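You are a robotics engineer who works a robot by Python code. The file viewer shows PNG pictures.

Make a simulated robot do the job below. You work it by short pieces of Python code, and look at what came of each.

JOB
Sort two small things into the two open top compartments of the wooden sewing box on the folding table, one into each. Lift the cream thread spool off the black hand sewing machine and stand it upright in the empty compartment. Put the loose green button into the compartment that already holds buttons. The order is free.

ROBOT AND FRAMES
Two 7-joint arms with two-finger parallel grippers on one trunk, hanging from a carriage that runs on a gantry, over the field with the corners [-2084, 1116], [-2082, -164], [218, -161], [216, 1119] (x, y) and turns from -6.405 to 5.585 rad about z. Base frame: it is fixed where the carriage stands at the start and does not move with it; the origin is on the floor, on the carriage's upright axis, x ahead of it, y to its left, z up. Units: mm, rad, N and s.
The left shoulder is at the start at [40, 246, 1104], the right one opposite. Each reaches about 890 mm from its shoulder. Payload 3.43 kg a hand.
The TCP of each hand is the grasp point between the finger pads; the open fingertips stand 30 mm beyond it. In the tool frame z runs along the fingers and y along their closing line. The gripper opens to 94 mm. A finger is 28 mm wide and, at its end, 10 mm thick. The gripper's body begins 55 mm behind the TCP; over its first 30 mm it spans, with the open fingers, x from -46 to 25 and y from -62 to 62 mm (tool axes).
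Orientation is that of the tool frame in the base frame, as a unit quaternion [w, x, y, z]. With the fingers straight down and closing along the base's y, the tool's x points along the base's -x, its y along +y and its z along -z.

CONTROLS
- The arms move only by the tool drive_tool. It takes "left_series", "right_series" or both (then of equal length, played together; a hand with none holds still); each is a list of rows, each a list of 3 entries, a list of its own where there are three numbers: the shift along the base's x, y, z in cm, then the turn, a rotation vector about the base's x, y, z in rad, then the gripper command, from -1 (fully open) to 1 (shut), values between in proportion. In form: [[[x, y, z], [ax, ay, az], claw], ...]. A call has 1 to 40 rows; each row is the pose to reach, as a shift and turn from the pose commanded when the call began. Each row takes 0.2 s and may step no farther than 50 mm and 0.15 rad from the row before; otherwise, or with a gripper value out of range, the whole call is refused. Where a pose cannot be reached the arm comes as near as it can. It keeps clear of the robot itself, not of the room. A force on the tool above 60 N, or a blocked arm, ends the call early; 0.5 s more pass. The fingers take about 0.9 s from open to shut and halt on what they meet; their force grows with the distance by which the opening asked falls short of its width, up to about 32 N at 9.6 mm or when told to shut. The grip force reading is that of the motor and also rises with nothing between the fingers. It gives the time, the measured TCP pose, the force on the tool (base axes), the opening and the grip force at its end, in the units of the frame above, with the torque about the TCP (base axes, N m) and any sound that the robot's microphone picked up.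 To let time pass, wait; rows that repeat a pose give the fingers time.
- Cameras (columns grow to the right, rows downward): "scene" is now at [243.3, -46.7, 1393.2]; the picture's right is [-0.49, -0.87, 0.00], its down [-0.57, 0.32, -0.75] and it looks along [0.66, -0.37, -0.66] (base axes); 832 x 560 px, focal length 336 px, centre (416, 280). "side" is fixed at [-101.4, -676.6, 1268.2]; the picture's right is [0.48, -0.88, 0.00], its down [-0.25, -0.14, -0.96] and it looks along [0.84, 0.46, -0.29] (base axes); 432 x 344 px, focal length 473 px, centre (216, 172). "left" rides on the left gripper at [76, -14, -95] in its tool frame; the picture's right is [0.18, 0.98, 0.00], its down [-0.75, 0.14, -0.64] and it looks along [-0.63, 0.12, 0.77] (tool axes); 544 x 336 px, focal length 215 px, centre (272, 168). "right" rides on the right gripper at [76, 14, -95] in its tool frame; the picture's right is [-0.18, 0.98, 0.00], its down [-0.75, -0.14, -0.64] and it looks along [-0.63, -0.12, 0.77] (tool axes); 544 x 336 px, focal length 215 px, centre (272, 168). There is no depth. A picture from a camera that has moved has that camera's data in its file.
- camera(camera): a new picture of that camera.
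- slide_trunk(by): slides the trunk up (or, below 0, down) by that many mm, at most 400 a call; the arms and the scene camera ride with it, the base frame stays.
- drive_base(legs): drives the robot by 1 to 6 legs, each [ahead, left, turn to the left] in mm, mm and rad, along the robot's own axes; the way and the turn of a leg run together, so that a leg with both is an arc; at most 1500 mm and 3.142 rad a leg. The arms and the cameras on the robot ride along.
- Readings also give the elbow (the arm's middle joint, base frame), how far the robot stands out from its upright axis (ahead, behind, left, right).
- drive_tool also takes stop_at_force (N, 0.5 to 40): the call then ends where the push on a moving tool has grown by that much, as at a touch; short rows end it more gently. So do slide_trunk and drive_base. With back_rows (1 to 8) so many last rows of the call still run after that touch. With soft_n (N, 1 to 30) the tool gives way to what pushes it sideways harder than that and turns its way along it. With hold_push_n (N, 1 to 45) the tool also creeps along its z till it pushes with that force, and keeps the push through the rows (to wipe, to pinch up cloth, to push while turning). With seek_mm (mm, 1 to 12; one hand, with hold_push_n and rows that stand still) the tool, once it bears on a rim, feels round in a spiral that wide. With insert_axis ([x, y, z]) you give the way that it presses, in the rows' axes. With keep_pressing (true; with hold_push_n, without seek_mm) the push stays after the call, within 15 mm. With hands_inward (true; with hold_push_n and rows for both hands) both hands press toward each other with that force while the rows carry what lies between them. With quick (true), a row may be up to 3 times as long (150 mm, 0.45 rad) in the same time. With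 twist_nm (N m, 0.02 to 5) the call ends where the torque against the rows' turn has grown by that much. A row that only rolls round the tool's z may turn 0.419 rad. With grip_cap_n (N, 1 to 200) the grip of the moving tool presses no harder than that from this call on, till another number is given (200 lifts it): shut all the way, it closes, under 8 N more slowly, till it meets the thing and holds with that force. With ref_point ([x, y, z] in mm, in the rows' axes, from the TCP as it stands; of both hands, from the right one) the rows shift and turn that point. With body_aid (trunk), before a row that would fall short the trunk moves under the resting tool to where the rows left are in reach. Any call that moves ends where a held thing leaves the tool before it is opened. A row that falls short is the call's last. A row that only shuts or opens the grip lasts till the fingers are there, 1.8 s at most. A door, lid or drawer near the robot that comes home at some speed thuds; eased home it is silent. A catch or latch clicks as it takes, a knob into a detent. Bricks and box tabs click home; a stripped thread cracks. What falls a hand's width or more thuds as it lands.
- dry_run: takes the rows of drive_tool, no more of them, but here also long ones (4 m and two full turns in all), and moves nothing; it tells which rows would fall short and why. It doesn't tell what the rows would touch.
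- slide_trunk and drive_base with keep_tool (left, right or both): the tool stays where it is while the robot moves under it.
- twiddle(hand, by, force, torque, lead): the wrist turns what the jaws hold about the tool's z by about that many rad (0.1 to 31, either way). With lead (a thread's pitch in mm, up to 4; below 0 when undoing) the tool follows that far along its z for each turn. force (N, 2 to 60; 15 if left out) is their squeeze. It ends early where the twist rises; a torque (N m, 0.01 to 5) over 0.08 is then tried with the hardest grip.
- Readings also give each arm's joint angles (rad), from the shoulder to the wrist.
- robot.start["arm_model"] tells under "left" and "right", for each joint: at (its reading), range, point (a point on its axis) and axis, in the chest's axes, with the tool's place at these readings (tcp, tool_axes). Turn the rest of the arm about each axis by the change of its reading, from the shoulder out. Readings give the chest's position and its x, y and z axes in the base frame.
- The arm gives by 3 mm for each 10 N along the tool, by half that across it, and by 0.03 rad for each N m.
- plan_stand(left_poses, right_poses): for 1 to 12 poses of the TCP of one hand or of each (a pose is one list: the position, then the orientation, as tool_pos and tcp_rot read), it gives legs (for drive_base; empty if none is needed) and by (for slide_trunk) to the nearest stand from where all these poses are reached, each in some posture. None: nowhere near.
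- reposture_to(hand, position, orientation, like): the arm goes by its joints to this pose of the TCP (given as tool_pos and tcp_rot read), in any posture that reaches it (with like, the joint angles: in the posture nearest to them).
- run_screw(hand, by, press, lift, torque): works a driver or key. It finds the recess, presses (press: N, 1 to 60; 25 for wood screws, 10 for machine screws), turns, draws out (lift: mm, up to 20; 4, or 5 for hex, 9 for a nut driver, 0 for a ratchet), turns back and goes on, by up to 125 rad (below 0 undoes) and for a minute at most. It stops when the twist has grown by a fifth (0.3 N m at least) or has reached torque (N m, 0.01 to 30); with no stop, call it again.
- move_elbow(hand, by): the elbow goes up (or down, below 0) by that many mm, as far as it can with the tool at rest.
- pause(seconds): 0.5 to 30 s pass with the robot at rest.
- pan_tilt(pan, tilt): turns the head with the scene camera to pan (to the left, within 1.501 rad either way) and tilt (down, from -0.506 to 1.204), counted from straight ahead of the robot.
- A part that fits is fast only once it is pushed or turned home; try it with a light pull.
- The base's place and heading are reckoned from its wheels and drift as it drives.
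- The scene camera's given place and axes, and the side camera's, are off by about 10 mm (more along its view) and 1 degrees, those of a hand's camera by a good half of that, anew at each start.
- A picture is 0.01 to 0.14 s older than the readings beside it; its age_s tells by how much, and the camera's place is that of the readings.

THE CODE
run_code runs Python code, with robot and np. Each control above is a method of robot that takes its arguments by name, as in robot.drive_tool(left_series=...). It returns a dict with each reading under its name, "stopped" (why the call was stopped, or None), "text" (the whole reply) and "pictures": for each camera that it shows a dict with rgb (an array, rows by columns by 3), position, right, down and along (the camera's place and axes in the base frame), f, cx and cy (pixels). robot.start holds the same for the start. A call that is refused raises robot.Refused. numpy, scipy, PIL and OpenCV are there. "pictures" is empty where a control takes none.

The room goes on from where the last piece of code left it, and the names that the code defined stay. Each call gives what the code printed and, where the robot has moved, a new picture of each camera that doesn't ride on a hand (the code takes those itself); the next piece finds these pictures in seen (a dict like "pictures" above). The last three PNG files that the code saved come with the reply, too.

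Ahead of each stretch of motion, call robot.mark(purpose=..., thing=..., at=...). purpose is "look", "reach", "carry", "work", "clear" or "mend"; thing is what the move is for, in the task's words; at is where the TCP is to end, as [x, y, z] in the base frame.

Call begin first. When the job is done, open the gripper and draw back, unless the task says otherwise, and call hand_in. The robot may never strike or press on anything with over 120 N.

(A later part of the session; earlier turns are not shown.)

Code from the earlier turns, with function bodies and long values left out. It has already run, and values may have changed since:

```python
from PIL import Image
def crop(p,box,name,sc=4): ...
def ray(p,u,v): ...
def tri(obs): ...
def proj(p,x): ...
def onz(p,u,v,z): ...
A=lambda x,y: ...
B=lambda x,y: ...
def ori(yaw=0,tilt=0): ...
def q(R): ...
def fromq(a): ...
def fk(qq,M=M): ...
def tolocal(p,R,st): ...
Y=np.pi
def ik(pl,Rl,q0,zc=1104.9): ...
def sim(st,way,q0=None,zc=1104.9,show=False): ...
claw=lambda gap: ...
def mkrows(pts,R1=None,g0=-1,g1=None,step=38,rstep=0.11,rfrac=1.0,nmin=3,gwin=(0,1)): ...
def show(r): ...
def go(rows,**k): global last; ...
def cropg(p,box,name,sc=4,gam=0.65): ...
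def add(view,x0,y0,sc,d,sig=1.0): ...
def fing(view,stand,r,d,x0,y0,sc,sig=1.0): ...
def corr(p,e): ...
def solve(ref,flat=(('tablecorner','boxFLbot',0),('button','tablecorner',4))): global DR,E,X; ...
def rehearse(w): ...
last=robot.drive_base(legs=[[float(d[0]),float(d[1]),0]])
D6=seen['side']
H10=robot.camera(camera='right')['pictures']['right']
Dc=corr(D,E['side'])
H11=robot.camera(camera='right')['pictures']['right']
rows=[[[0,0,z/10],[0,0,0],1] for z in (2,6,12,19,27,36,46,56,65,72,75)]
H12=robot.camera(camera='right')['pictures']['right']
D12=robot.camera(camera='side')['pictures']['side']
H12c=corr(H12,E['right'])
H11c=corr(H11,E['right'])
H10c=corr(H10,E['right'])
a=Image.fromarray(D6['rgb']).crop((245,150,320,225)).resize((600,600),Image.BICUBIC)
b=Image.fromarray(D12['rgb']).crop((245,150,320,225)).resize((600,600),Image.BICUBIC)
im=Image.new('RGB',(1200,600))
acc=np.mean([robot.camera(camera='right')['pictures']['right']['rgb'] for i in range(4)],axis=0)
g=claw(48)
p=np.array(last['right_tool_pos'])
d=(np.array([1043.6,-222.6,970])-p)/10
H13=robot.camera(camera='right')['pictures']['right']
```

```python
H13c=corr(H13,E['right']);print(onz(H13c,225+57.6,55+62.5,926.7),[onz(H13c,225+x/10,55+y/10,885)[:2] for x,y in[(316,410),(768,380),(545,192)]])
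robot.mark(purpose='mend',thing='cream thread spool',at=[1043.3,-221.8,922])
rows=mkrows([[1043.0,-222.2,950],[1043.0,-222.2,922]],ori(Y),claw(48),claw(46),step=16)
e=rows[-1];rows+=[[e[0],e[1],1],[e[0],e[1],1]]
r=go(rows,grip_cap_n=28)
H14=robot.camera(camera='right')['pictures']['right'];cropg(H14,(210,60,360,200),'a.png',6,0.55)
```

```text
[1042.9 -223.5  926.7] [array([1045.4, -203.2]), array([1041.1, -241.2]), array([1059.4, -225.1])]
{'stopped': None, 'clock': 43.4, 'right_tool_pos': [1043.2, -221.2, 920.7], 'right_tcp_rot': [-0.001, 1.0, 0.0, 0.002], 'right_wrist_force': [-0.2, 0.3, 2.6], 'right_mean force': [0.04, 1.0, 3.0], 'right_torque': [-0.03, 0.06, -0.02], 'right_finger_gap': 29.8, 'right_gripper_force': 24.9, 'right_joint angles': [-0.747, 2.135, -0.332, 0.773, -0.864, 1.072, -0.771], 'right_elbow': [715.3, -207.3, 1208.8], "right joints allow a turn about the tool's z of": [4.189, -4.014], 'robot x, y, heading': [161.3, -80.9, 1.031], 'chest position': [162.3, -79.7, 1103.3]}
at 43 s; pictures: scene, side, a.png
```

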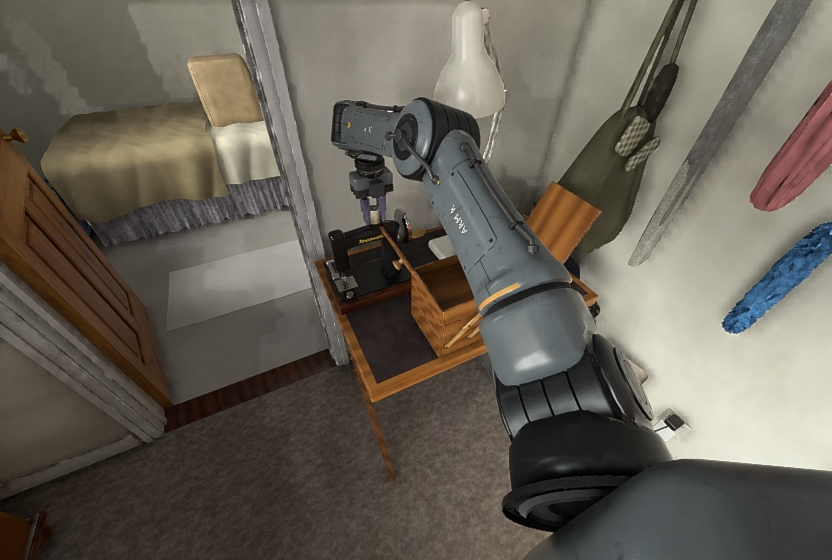

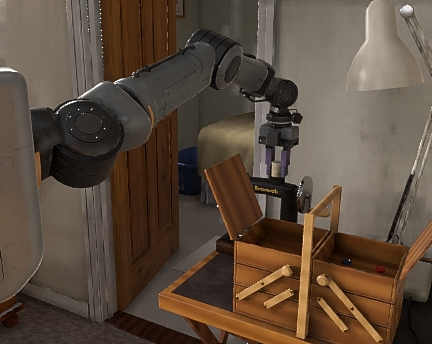

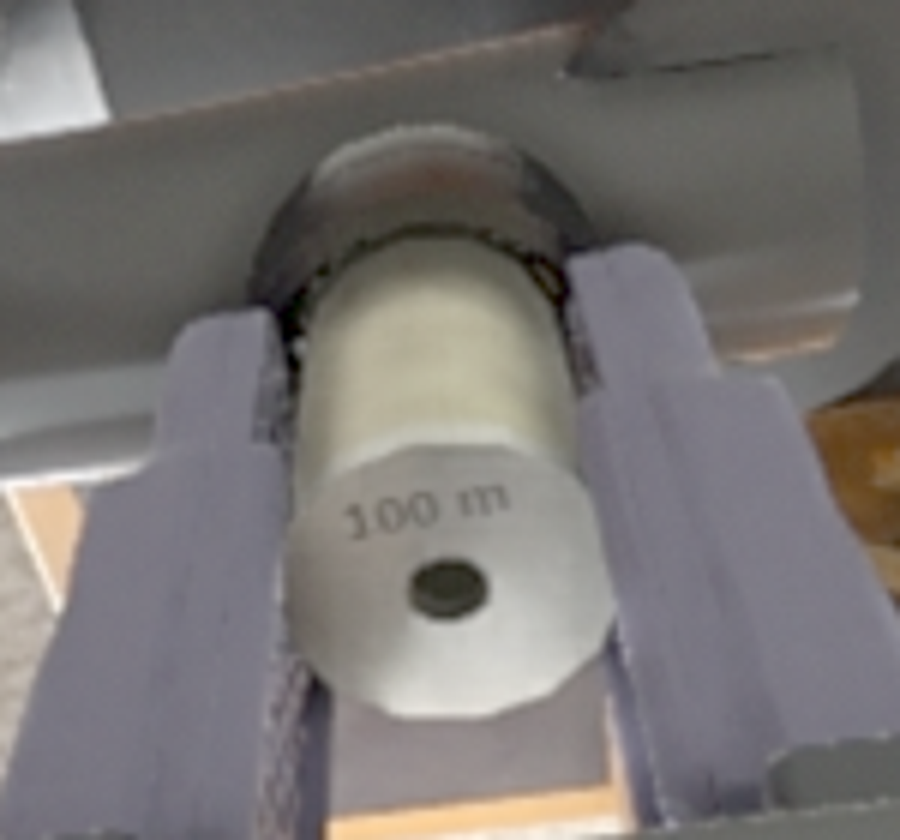

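```python
robot.mark(purpose='carry',thing='cream thread spool',at=[808,-330,835])
rows=[[[0,0,z/10],[0,0,0],1] for z in (2,5,8,11,14,17,21,25,30,35,40,45,50)]
r=go(rows,stop_at_force=9)
H15=robot.camera(camera='right')['pictures']['right'];cropg(H15,(210,30,360,200),'a.png',5,0.55)
D15=robot.camera(camera='side')['pictures']['side'];crop(D15,(240,110,320,190),'b.png',10)
p=np.array(last['right_tool_pos'])
for dz in (-6,40,45,50,55): print(dz,(proj(Dc,p-[0,0,dz])-[240,110])*10,(proj(Dc,p-[14.5,5,dz])-[240,110])*10)
```

```text
{'stopped': None, 'clock': 46.5, 'right_tool_pos': [1042.6, -221.7, 972.1], 'right_tcp_rot': [-0.001, 1.0, 0.0, 0.003], 'right_wrist_force': [0.0, 0.6, -0.2], 'right_torque': [0.04, 0.0, -0.04], 'right_finger_gap': 29.8, 'right_gripper_force': 24.5, 'right_joint angles': [-0.71, 2.201, -0.428, 0.731, -0.883, 1.19, -0.798], 'right_elbow': [706.9, -195.0, 1229.0], "right joints allow a turn about the tool's z of": [4.189, -4.014], 'robot x, y, heading': [161.3, -80.9, 1.031], 'chest position': [162.1, -79.8, 1103.2]}
-6 [382.87527179 335.40431175] [379.93444833 348.75628105]
40 [375.13825902 504.5683072 ] [372.13860303 519.75028272]
45 [374.30710337 522.74090358] [371.30124254 538.11694047]
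50 [373.47784932 540.87192301] [370.46582012 556.44108844]
55 [372.65049034 558.96150801] [369.63232905 574.72287404]
at 46 s; pictures: scene, side, a.png, b.png
```

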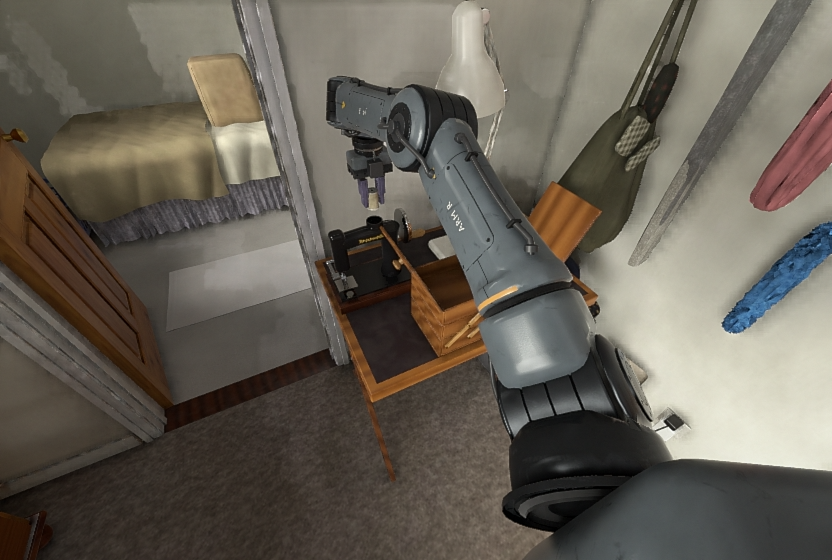

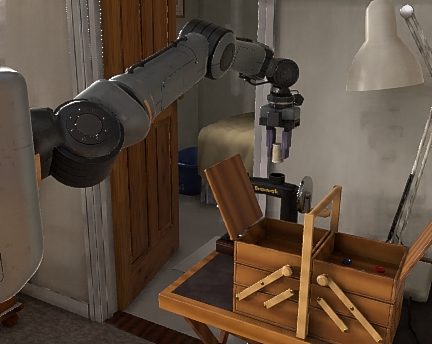

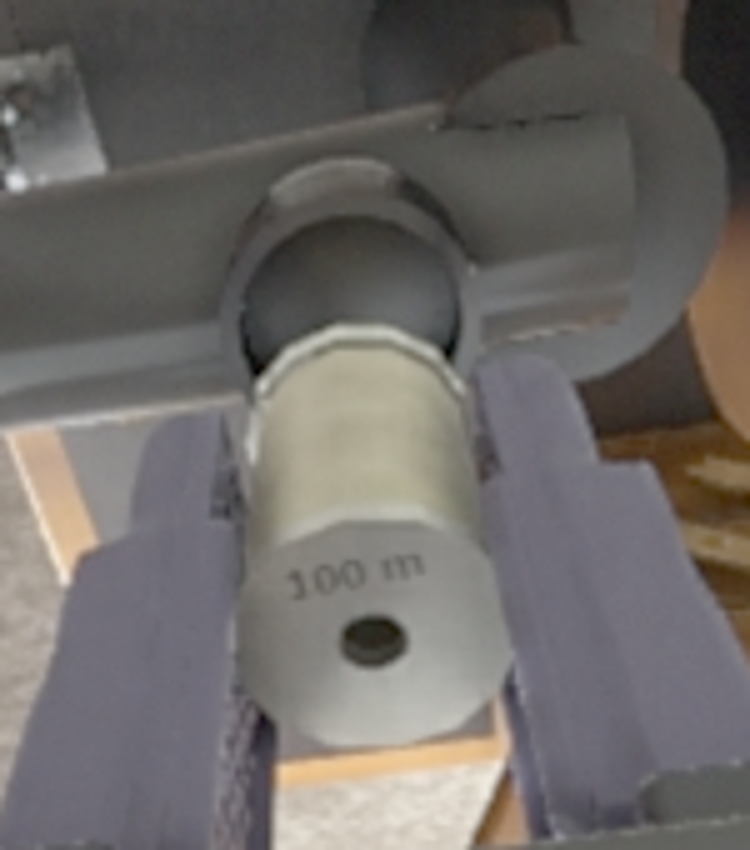

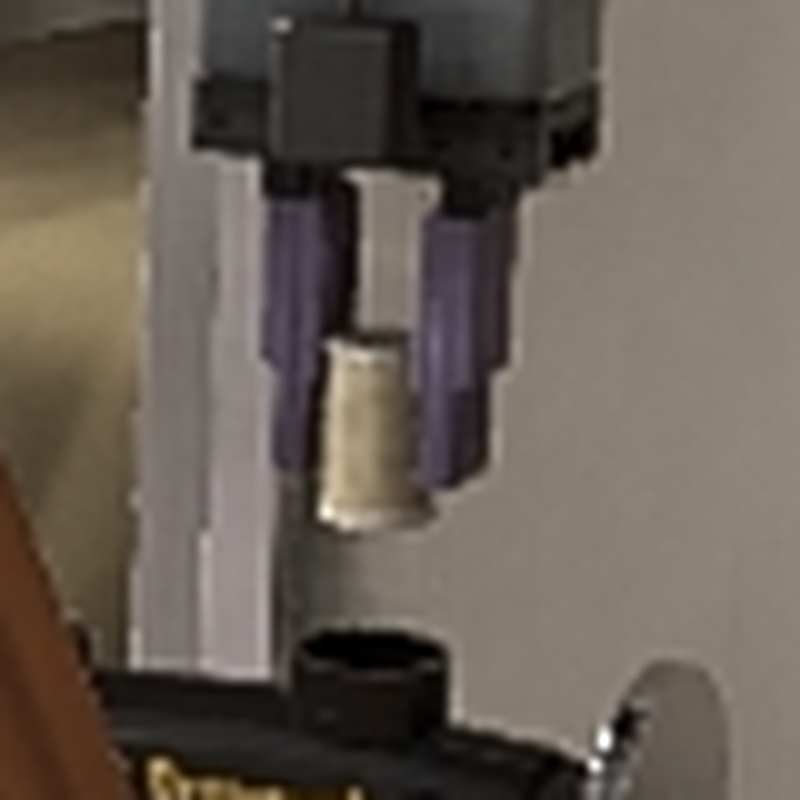

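```python
H15c=corr(H15,E['right']);p=np.array(last['right_tool_pos'])
print('top centre',onz(H15c,210+374/5,30+641/5,p[2]+5)-p,'top near edge',onz(H15c,210+368/5,30+520/5,p[2]+5)-p,'bottom near edge',onz(H15c,210+355/5,30+323/5,p[2]-43)-p)
robot.mark(purpose='carry',thing='cream thread spool',at=[808,-329,830])
rows=mkrows([[990,-272,988],[900,-322,978],[825,-329,940],[808,-329,890],[808,-329,845]],ori(Y),1,1,step=28)
t=robot.dry_run(right_series=rows)['text'];print(len(rows),t)
if t.startswith('every'):
    r=go(rows)
    H16=robot.camera(camera='right')['pictures']['right'];cropg(H16,(210,30,360,200),'a.png',5,0.55);cropg(H16,(0,0,544,336),'b.png',2,0.8)
```

```text
top centre [ 1.1 -0.4  5. ] top near edge [15.6 -1.9  5. ] bottom near edge [ 16.1  -2.1 -43. ]
17 every row is in reach
{'stopped': None, 'clock': 50.3, 'right_tool_pos': [807.0, -329.0, 844.0], 'right_tcp_rot': [0.001, 1.0, -0.001, -0.003], 'right_wrist_force': [0.2, 0.0, -0.2], 'right_torque': [0.0, 0.02, -0.03], 'right_finger_gap': 29.8, 'right_gripper_force': 25.0, 'right_joint angles': [0.723, 2.26, -1.347, 1.88, -0.963, 0.337, -0.757], 'right_elbow': [568.1, -423.9, 1251.1], "right joints allow a turn about the tool's z of": [3.84, -2.443], 'robot x, y, heading': [161.3, -80.9, 1.031], 'chest position': [162.1, -79.8, 1103.6]}
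at 50 s; pictures: scene, side, a.png, b.png
```

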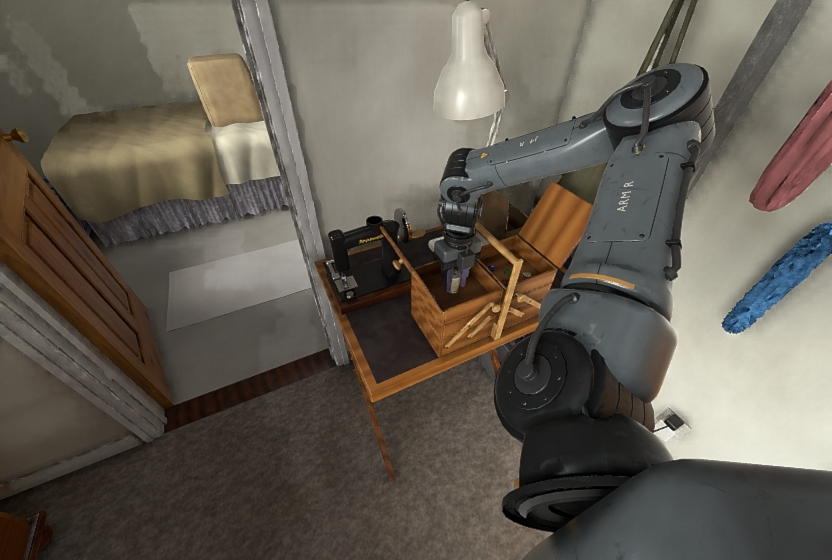

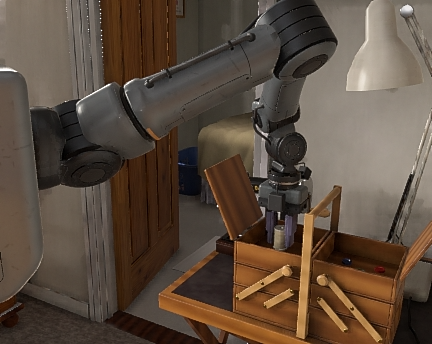

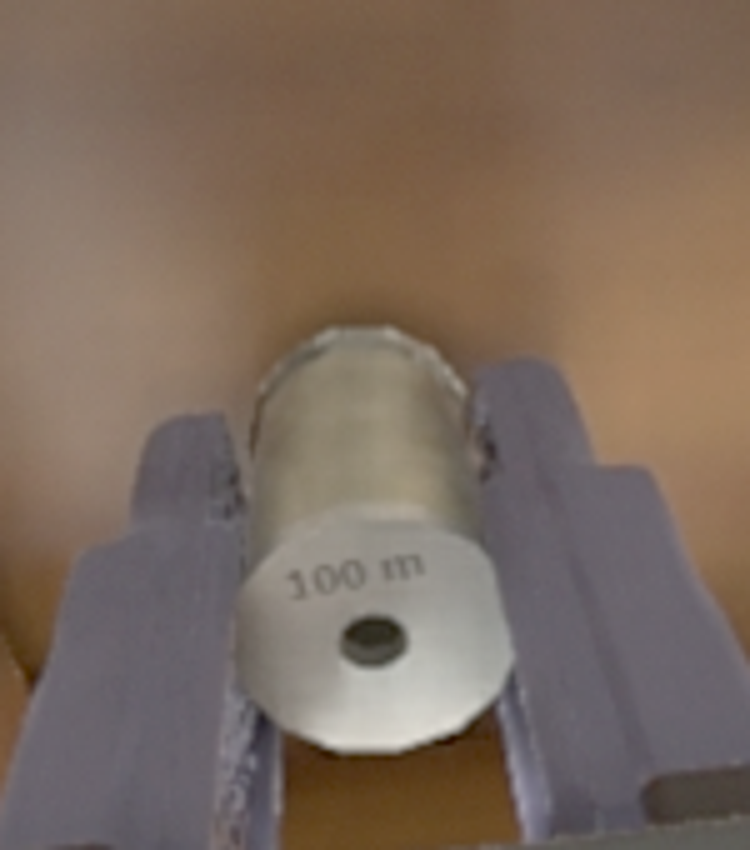

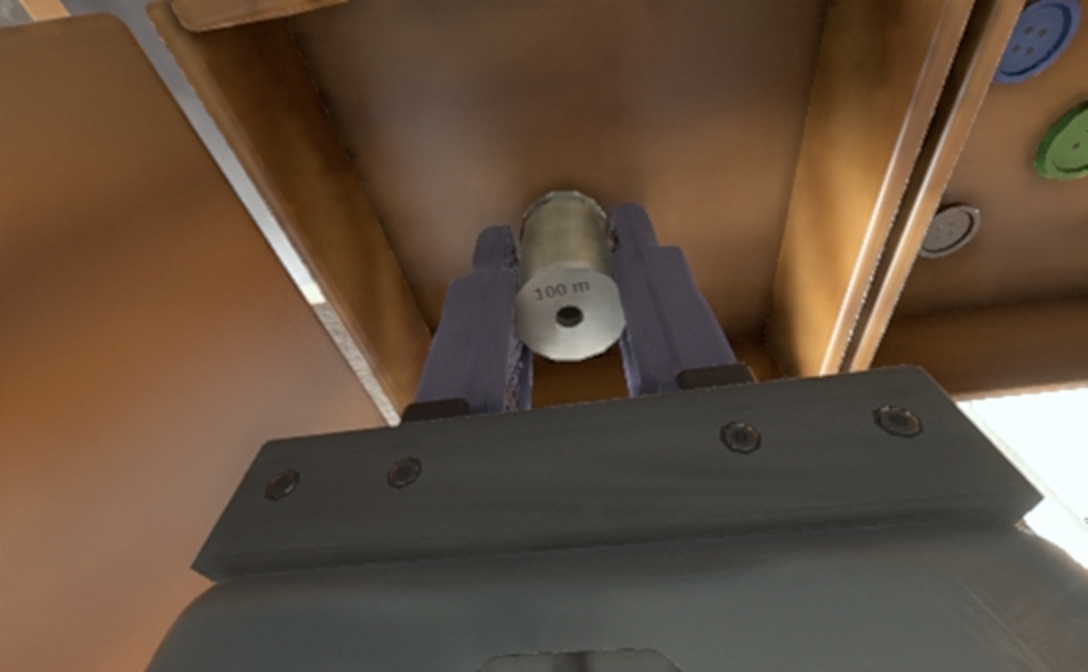

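```python
robot.mark(purpose='carry',thing='cream thread spool',at=[807,-329,830])
rows=[[[0,0,-float(z)/10],[0,0,0],1] for z in np.r_[3,6,9,np.arange(10.5,21,1.3)]]
r=go(rows,stop_at_force=2.5)
H17=robot.camera(camera='right')['pictures']['right'];cropg(H17,(210,30,360,200),'a.png',5,0.55)
```

```text
{'stopped': "stopped in row 9 (right hand): the force on the tool changed by as much as was asked; the commanded pose now lies on the row's line, as far along as the tool got", 'clock': 52.6, 'right_tool_pos': [807.8, -330.1, 830.8], 'right_tcp_rot': [0.002, 1.0, 0.001, -0.004], 'right_wrist_force': [-0.3, 0.0, 0.6], 'right_torque': [-0.02, 0.01, -0.02], 'right_finger_gap': 29.8, 'right_gripper_force': 24.2, 'right_joint angles': [0.726, 2.236, -1.379, 1.874, -0.937, 0.314, -0.754], 'right_elbow': [576.3, -424.0, 1245.4], "right joints allow a turn about the tool's z of": [3.84, -2.443], 'robot x, y, heading': [161.3, -80.9, 1.031], 'chest position': [162.2, -79.8, 1103.5]}
at 53 s; pictures: scene, side, a.png
```

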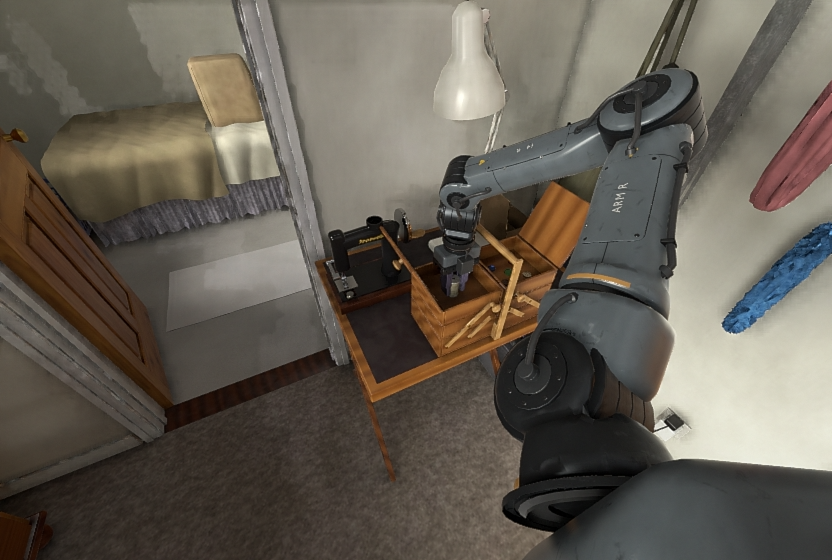

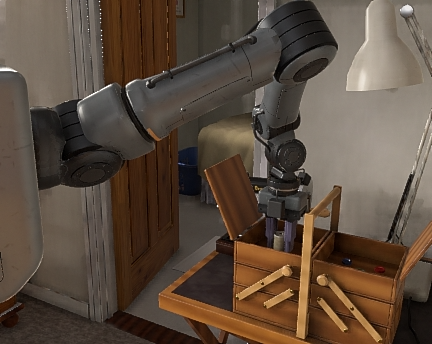

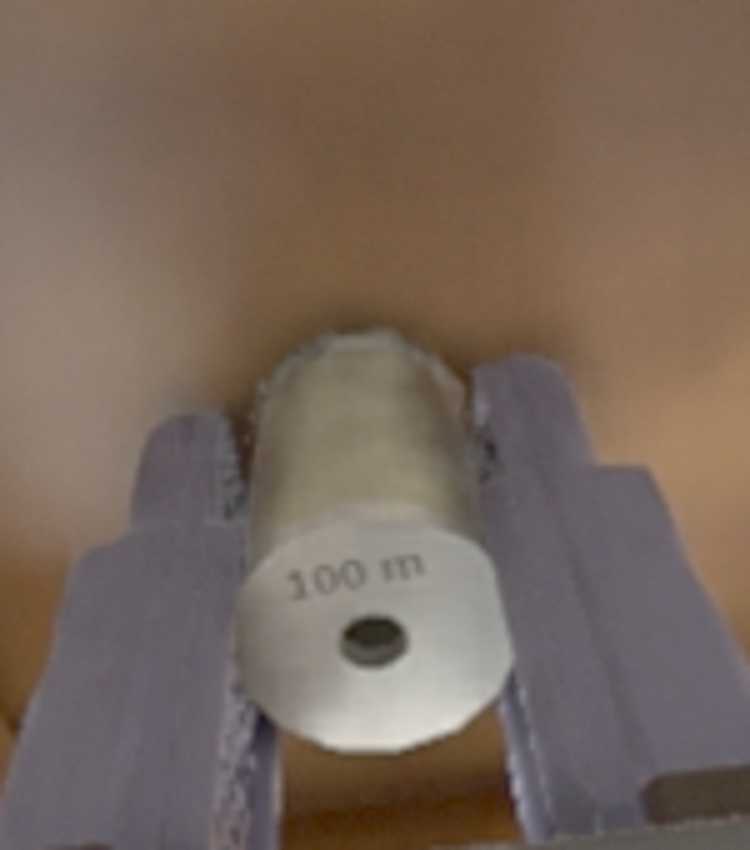

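```python
robot.mark(purpose='clear',thing='cream thread spool',at=[775,-335,1030])
g=claw(54)
rows=[[[0,0,0],[0,0,0],claw(36)],[[0,0,0],[0,0,0],g]]+mkrows([[807.8,-330,870],[807.5,-330,915],[775,-335,1030]],None,g,-1,step=28,gwin=(0.5,0.85))
t=robot.dry_run(right_series=rows)['text'];print(len(rows),t)
if t.startswith('every'):
    r=go(rows)
    H18=robot.camera(camera='right')['pictures']['right'];cropg(H18,(0,0,544,336),'a.png',2,0.8)
    cropg(robot.camera(camera='scene')['pictures']['scene'],(310,170,610,410),'b.png',4,0.75)
    cropg(robot.camera(camera='side')['pictures']['side'],(150,130,432,344),'c.png',4,0.9)
```

```text
12 every row is in reach
{'stopped': None, 'clock': 56.3, 'right_tool_pos': [773.9, -333.7, 1029.5], 'right_tcp_rot': [0.0, 1.0, 0.001, -0.003], 'right_wrist_force': [-0.2, -0.7, 1.0], 'right_torque': [0.03, -0.01, 0.02], 'right_finger_gap': 94.0, 'right_gripper_force': 0.1, 'right_joint angles': [0.689, 2.562, -0.983, 1.911, -1.302, 0.658, -0.885], 'right_elbow': [489.5, -418.0, 1324.6], "right joints allow a turn about the tool's z of": [3.84, -2.094], 'robot x, y, heading': [161.3, -80.8, 1.031], 'chest position': [163.8, -79.8, 1103.9]}
at 56 s; pictures: scene, side, a.png, b.png, c.png
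```

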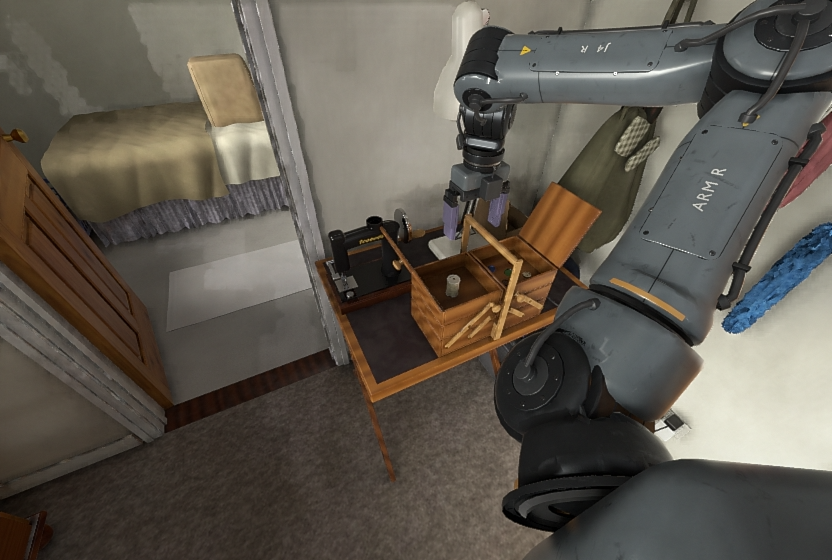

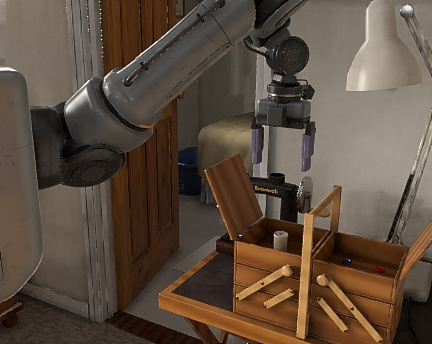

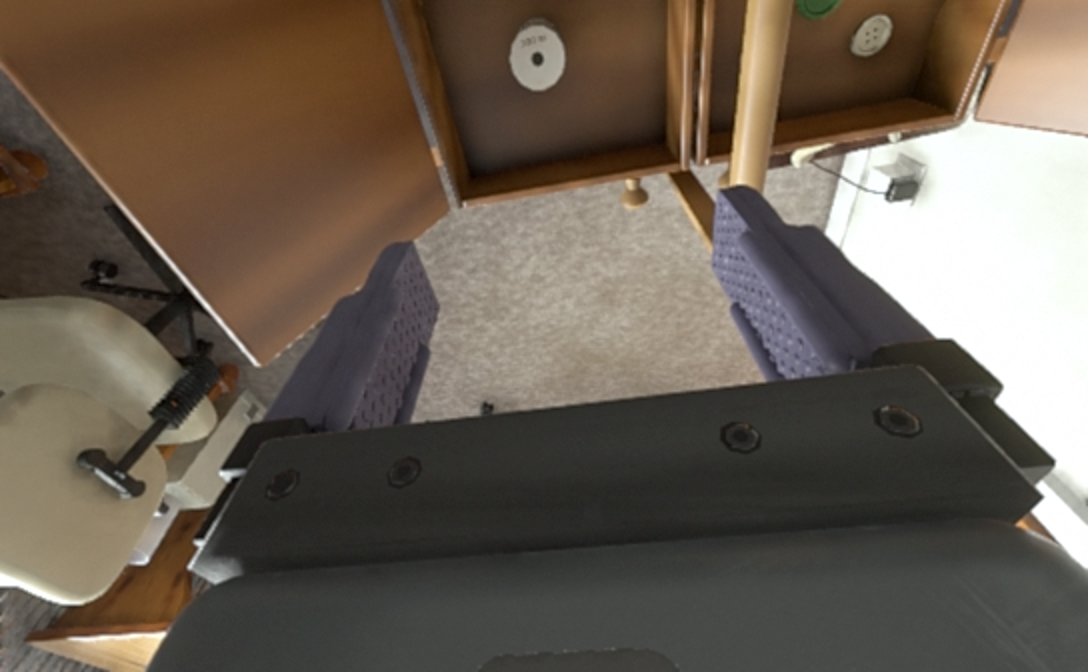

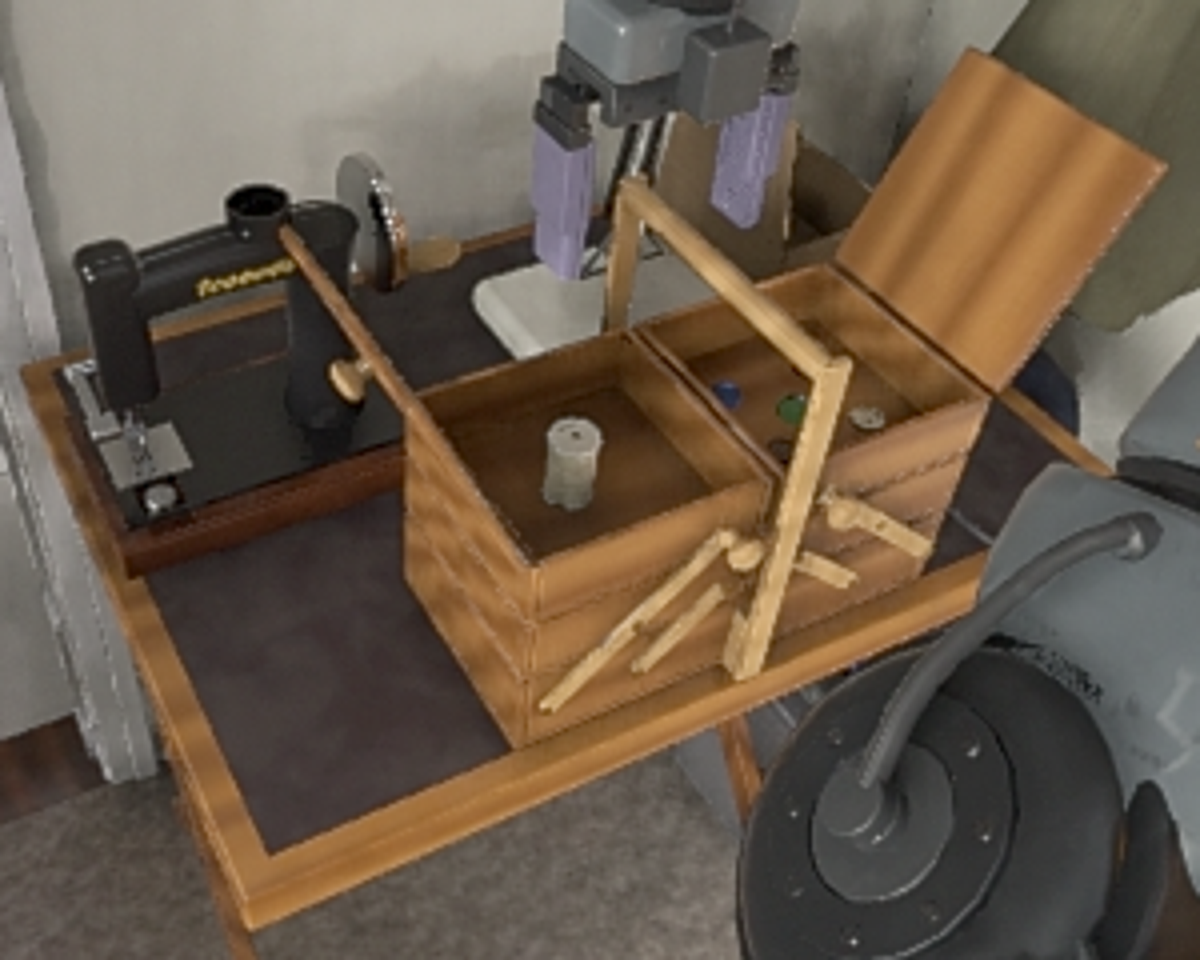

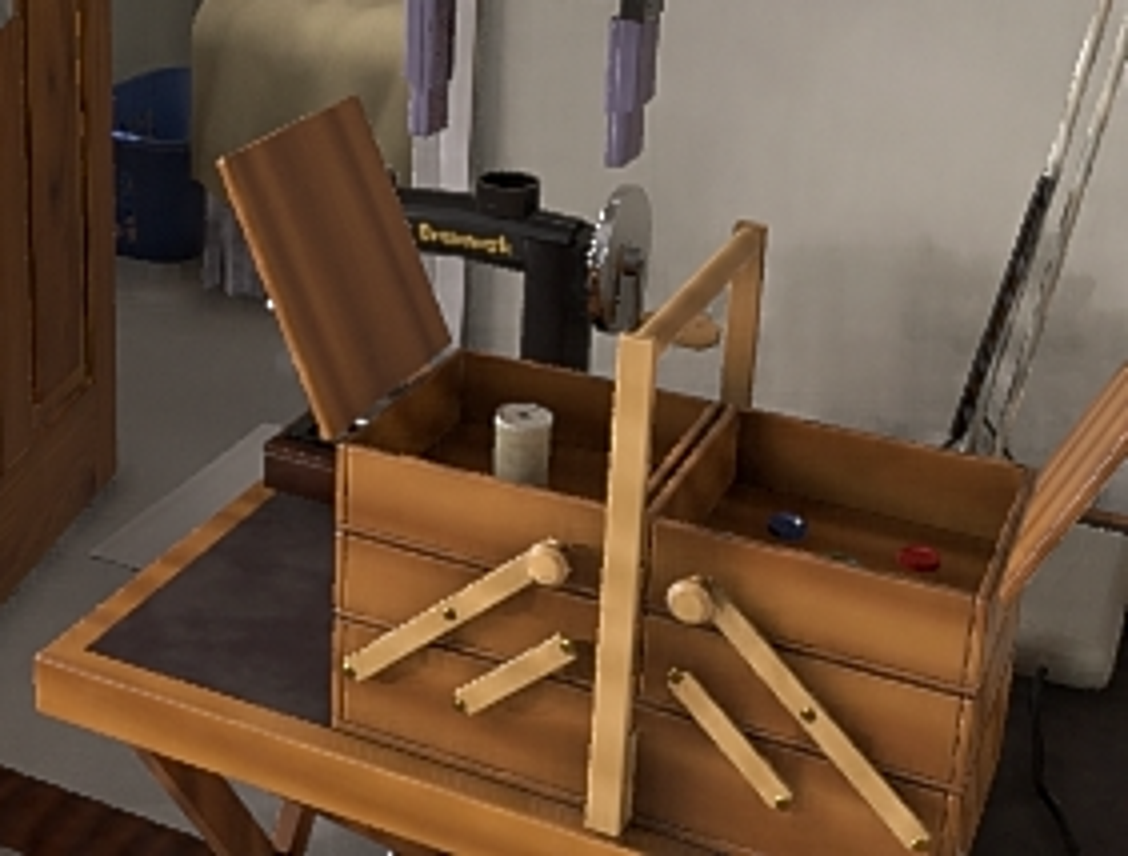

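Request:
hand_in()

```text
Handed in.
```

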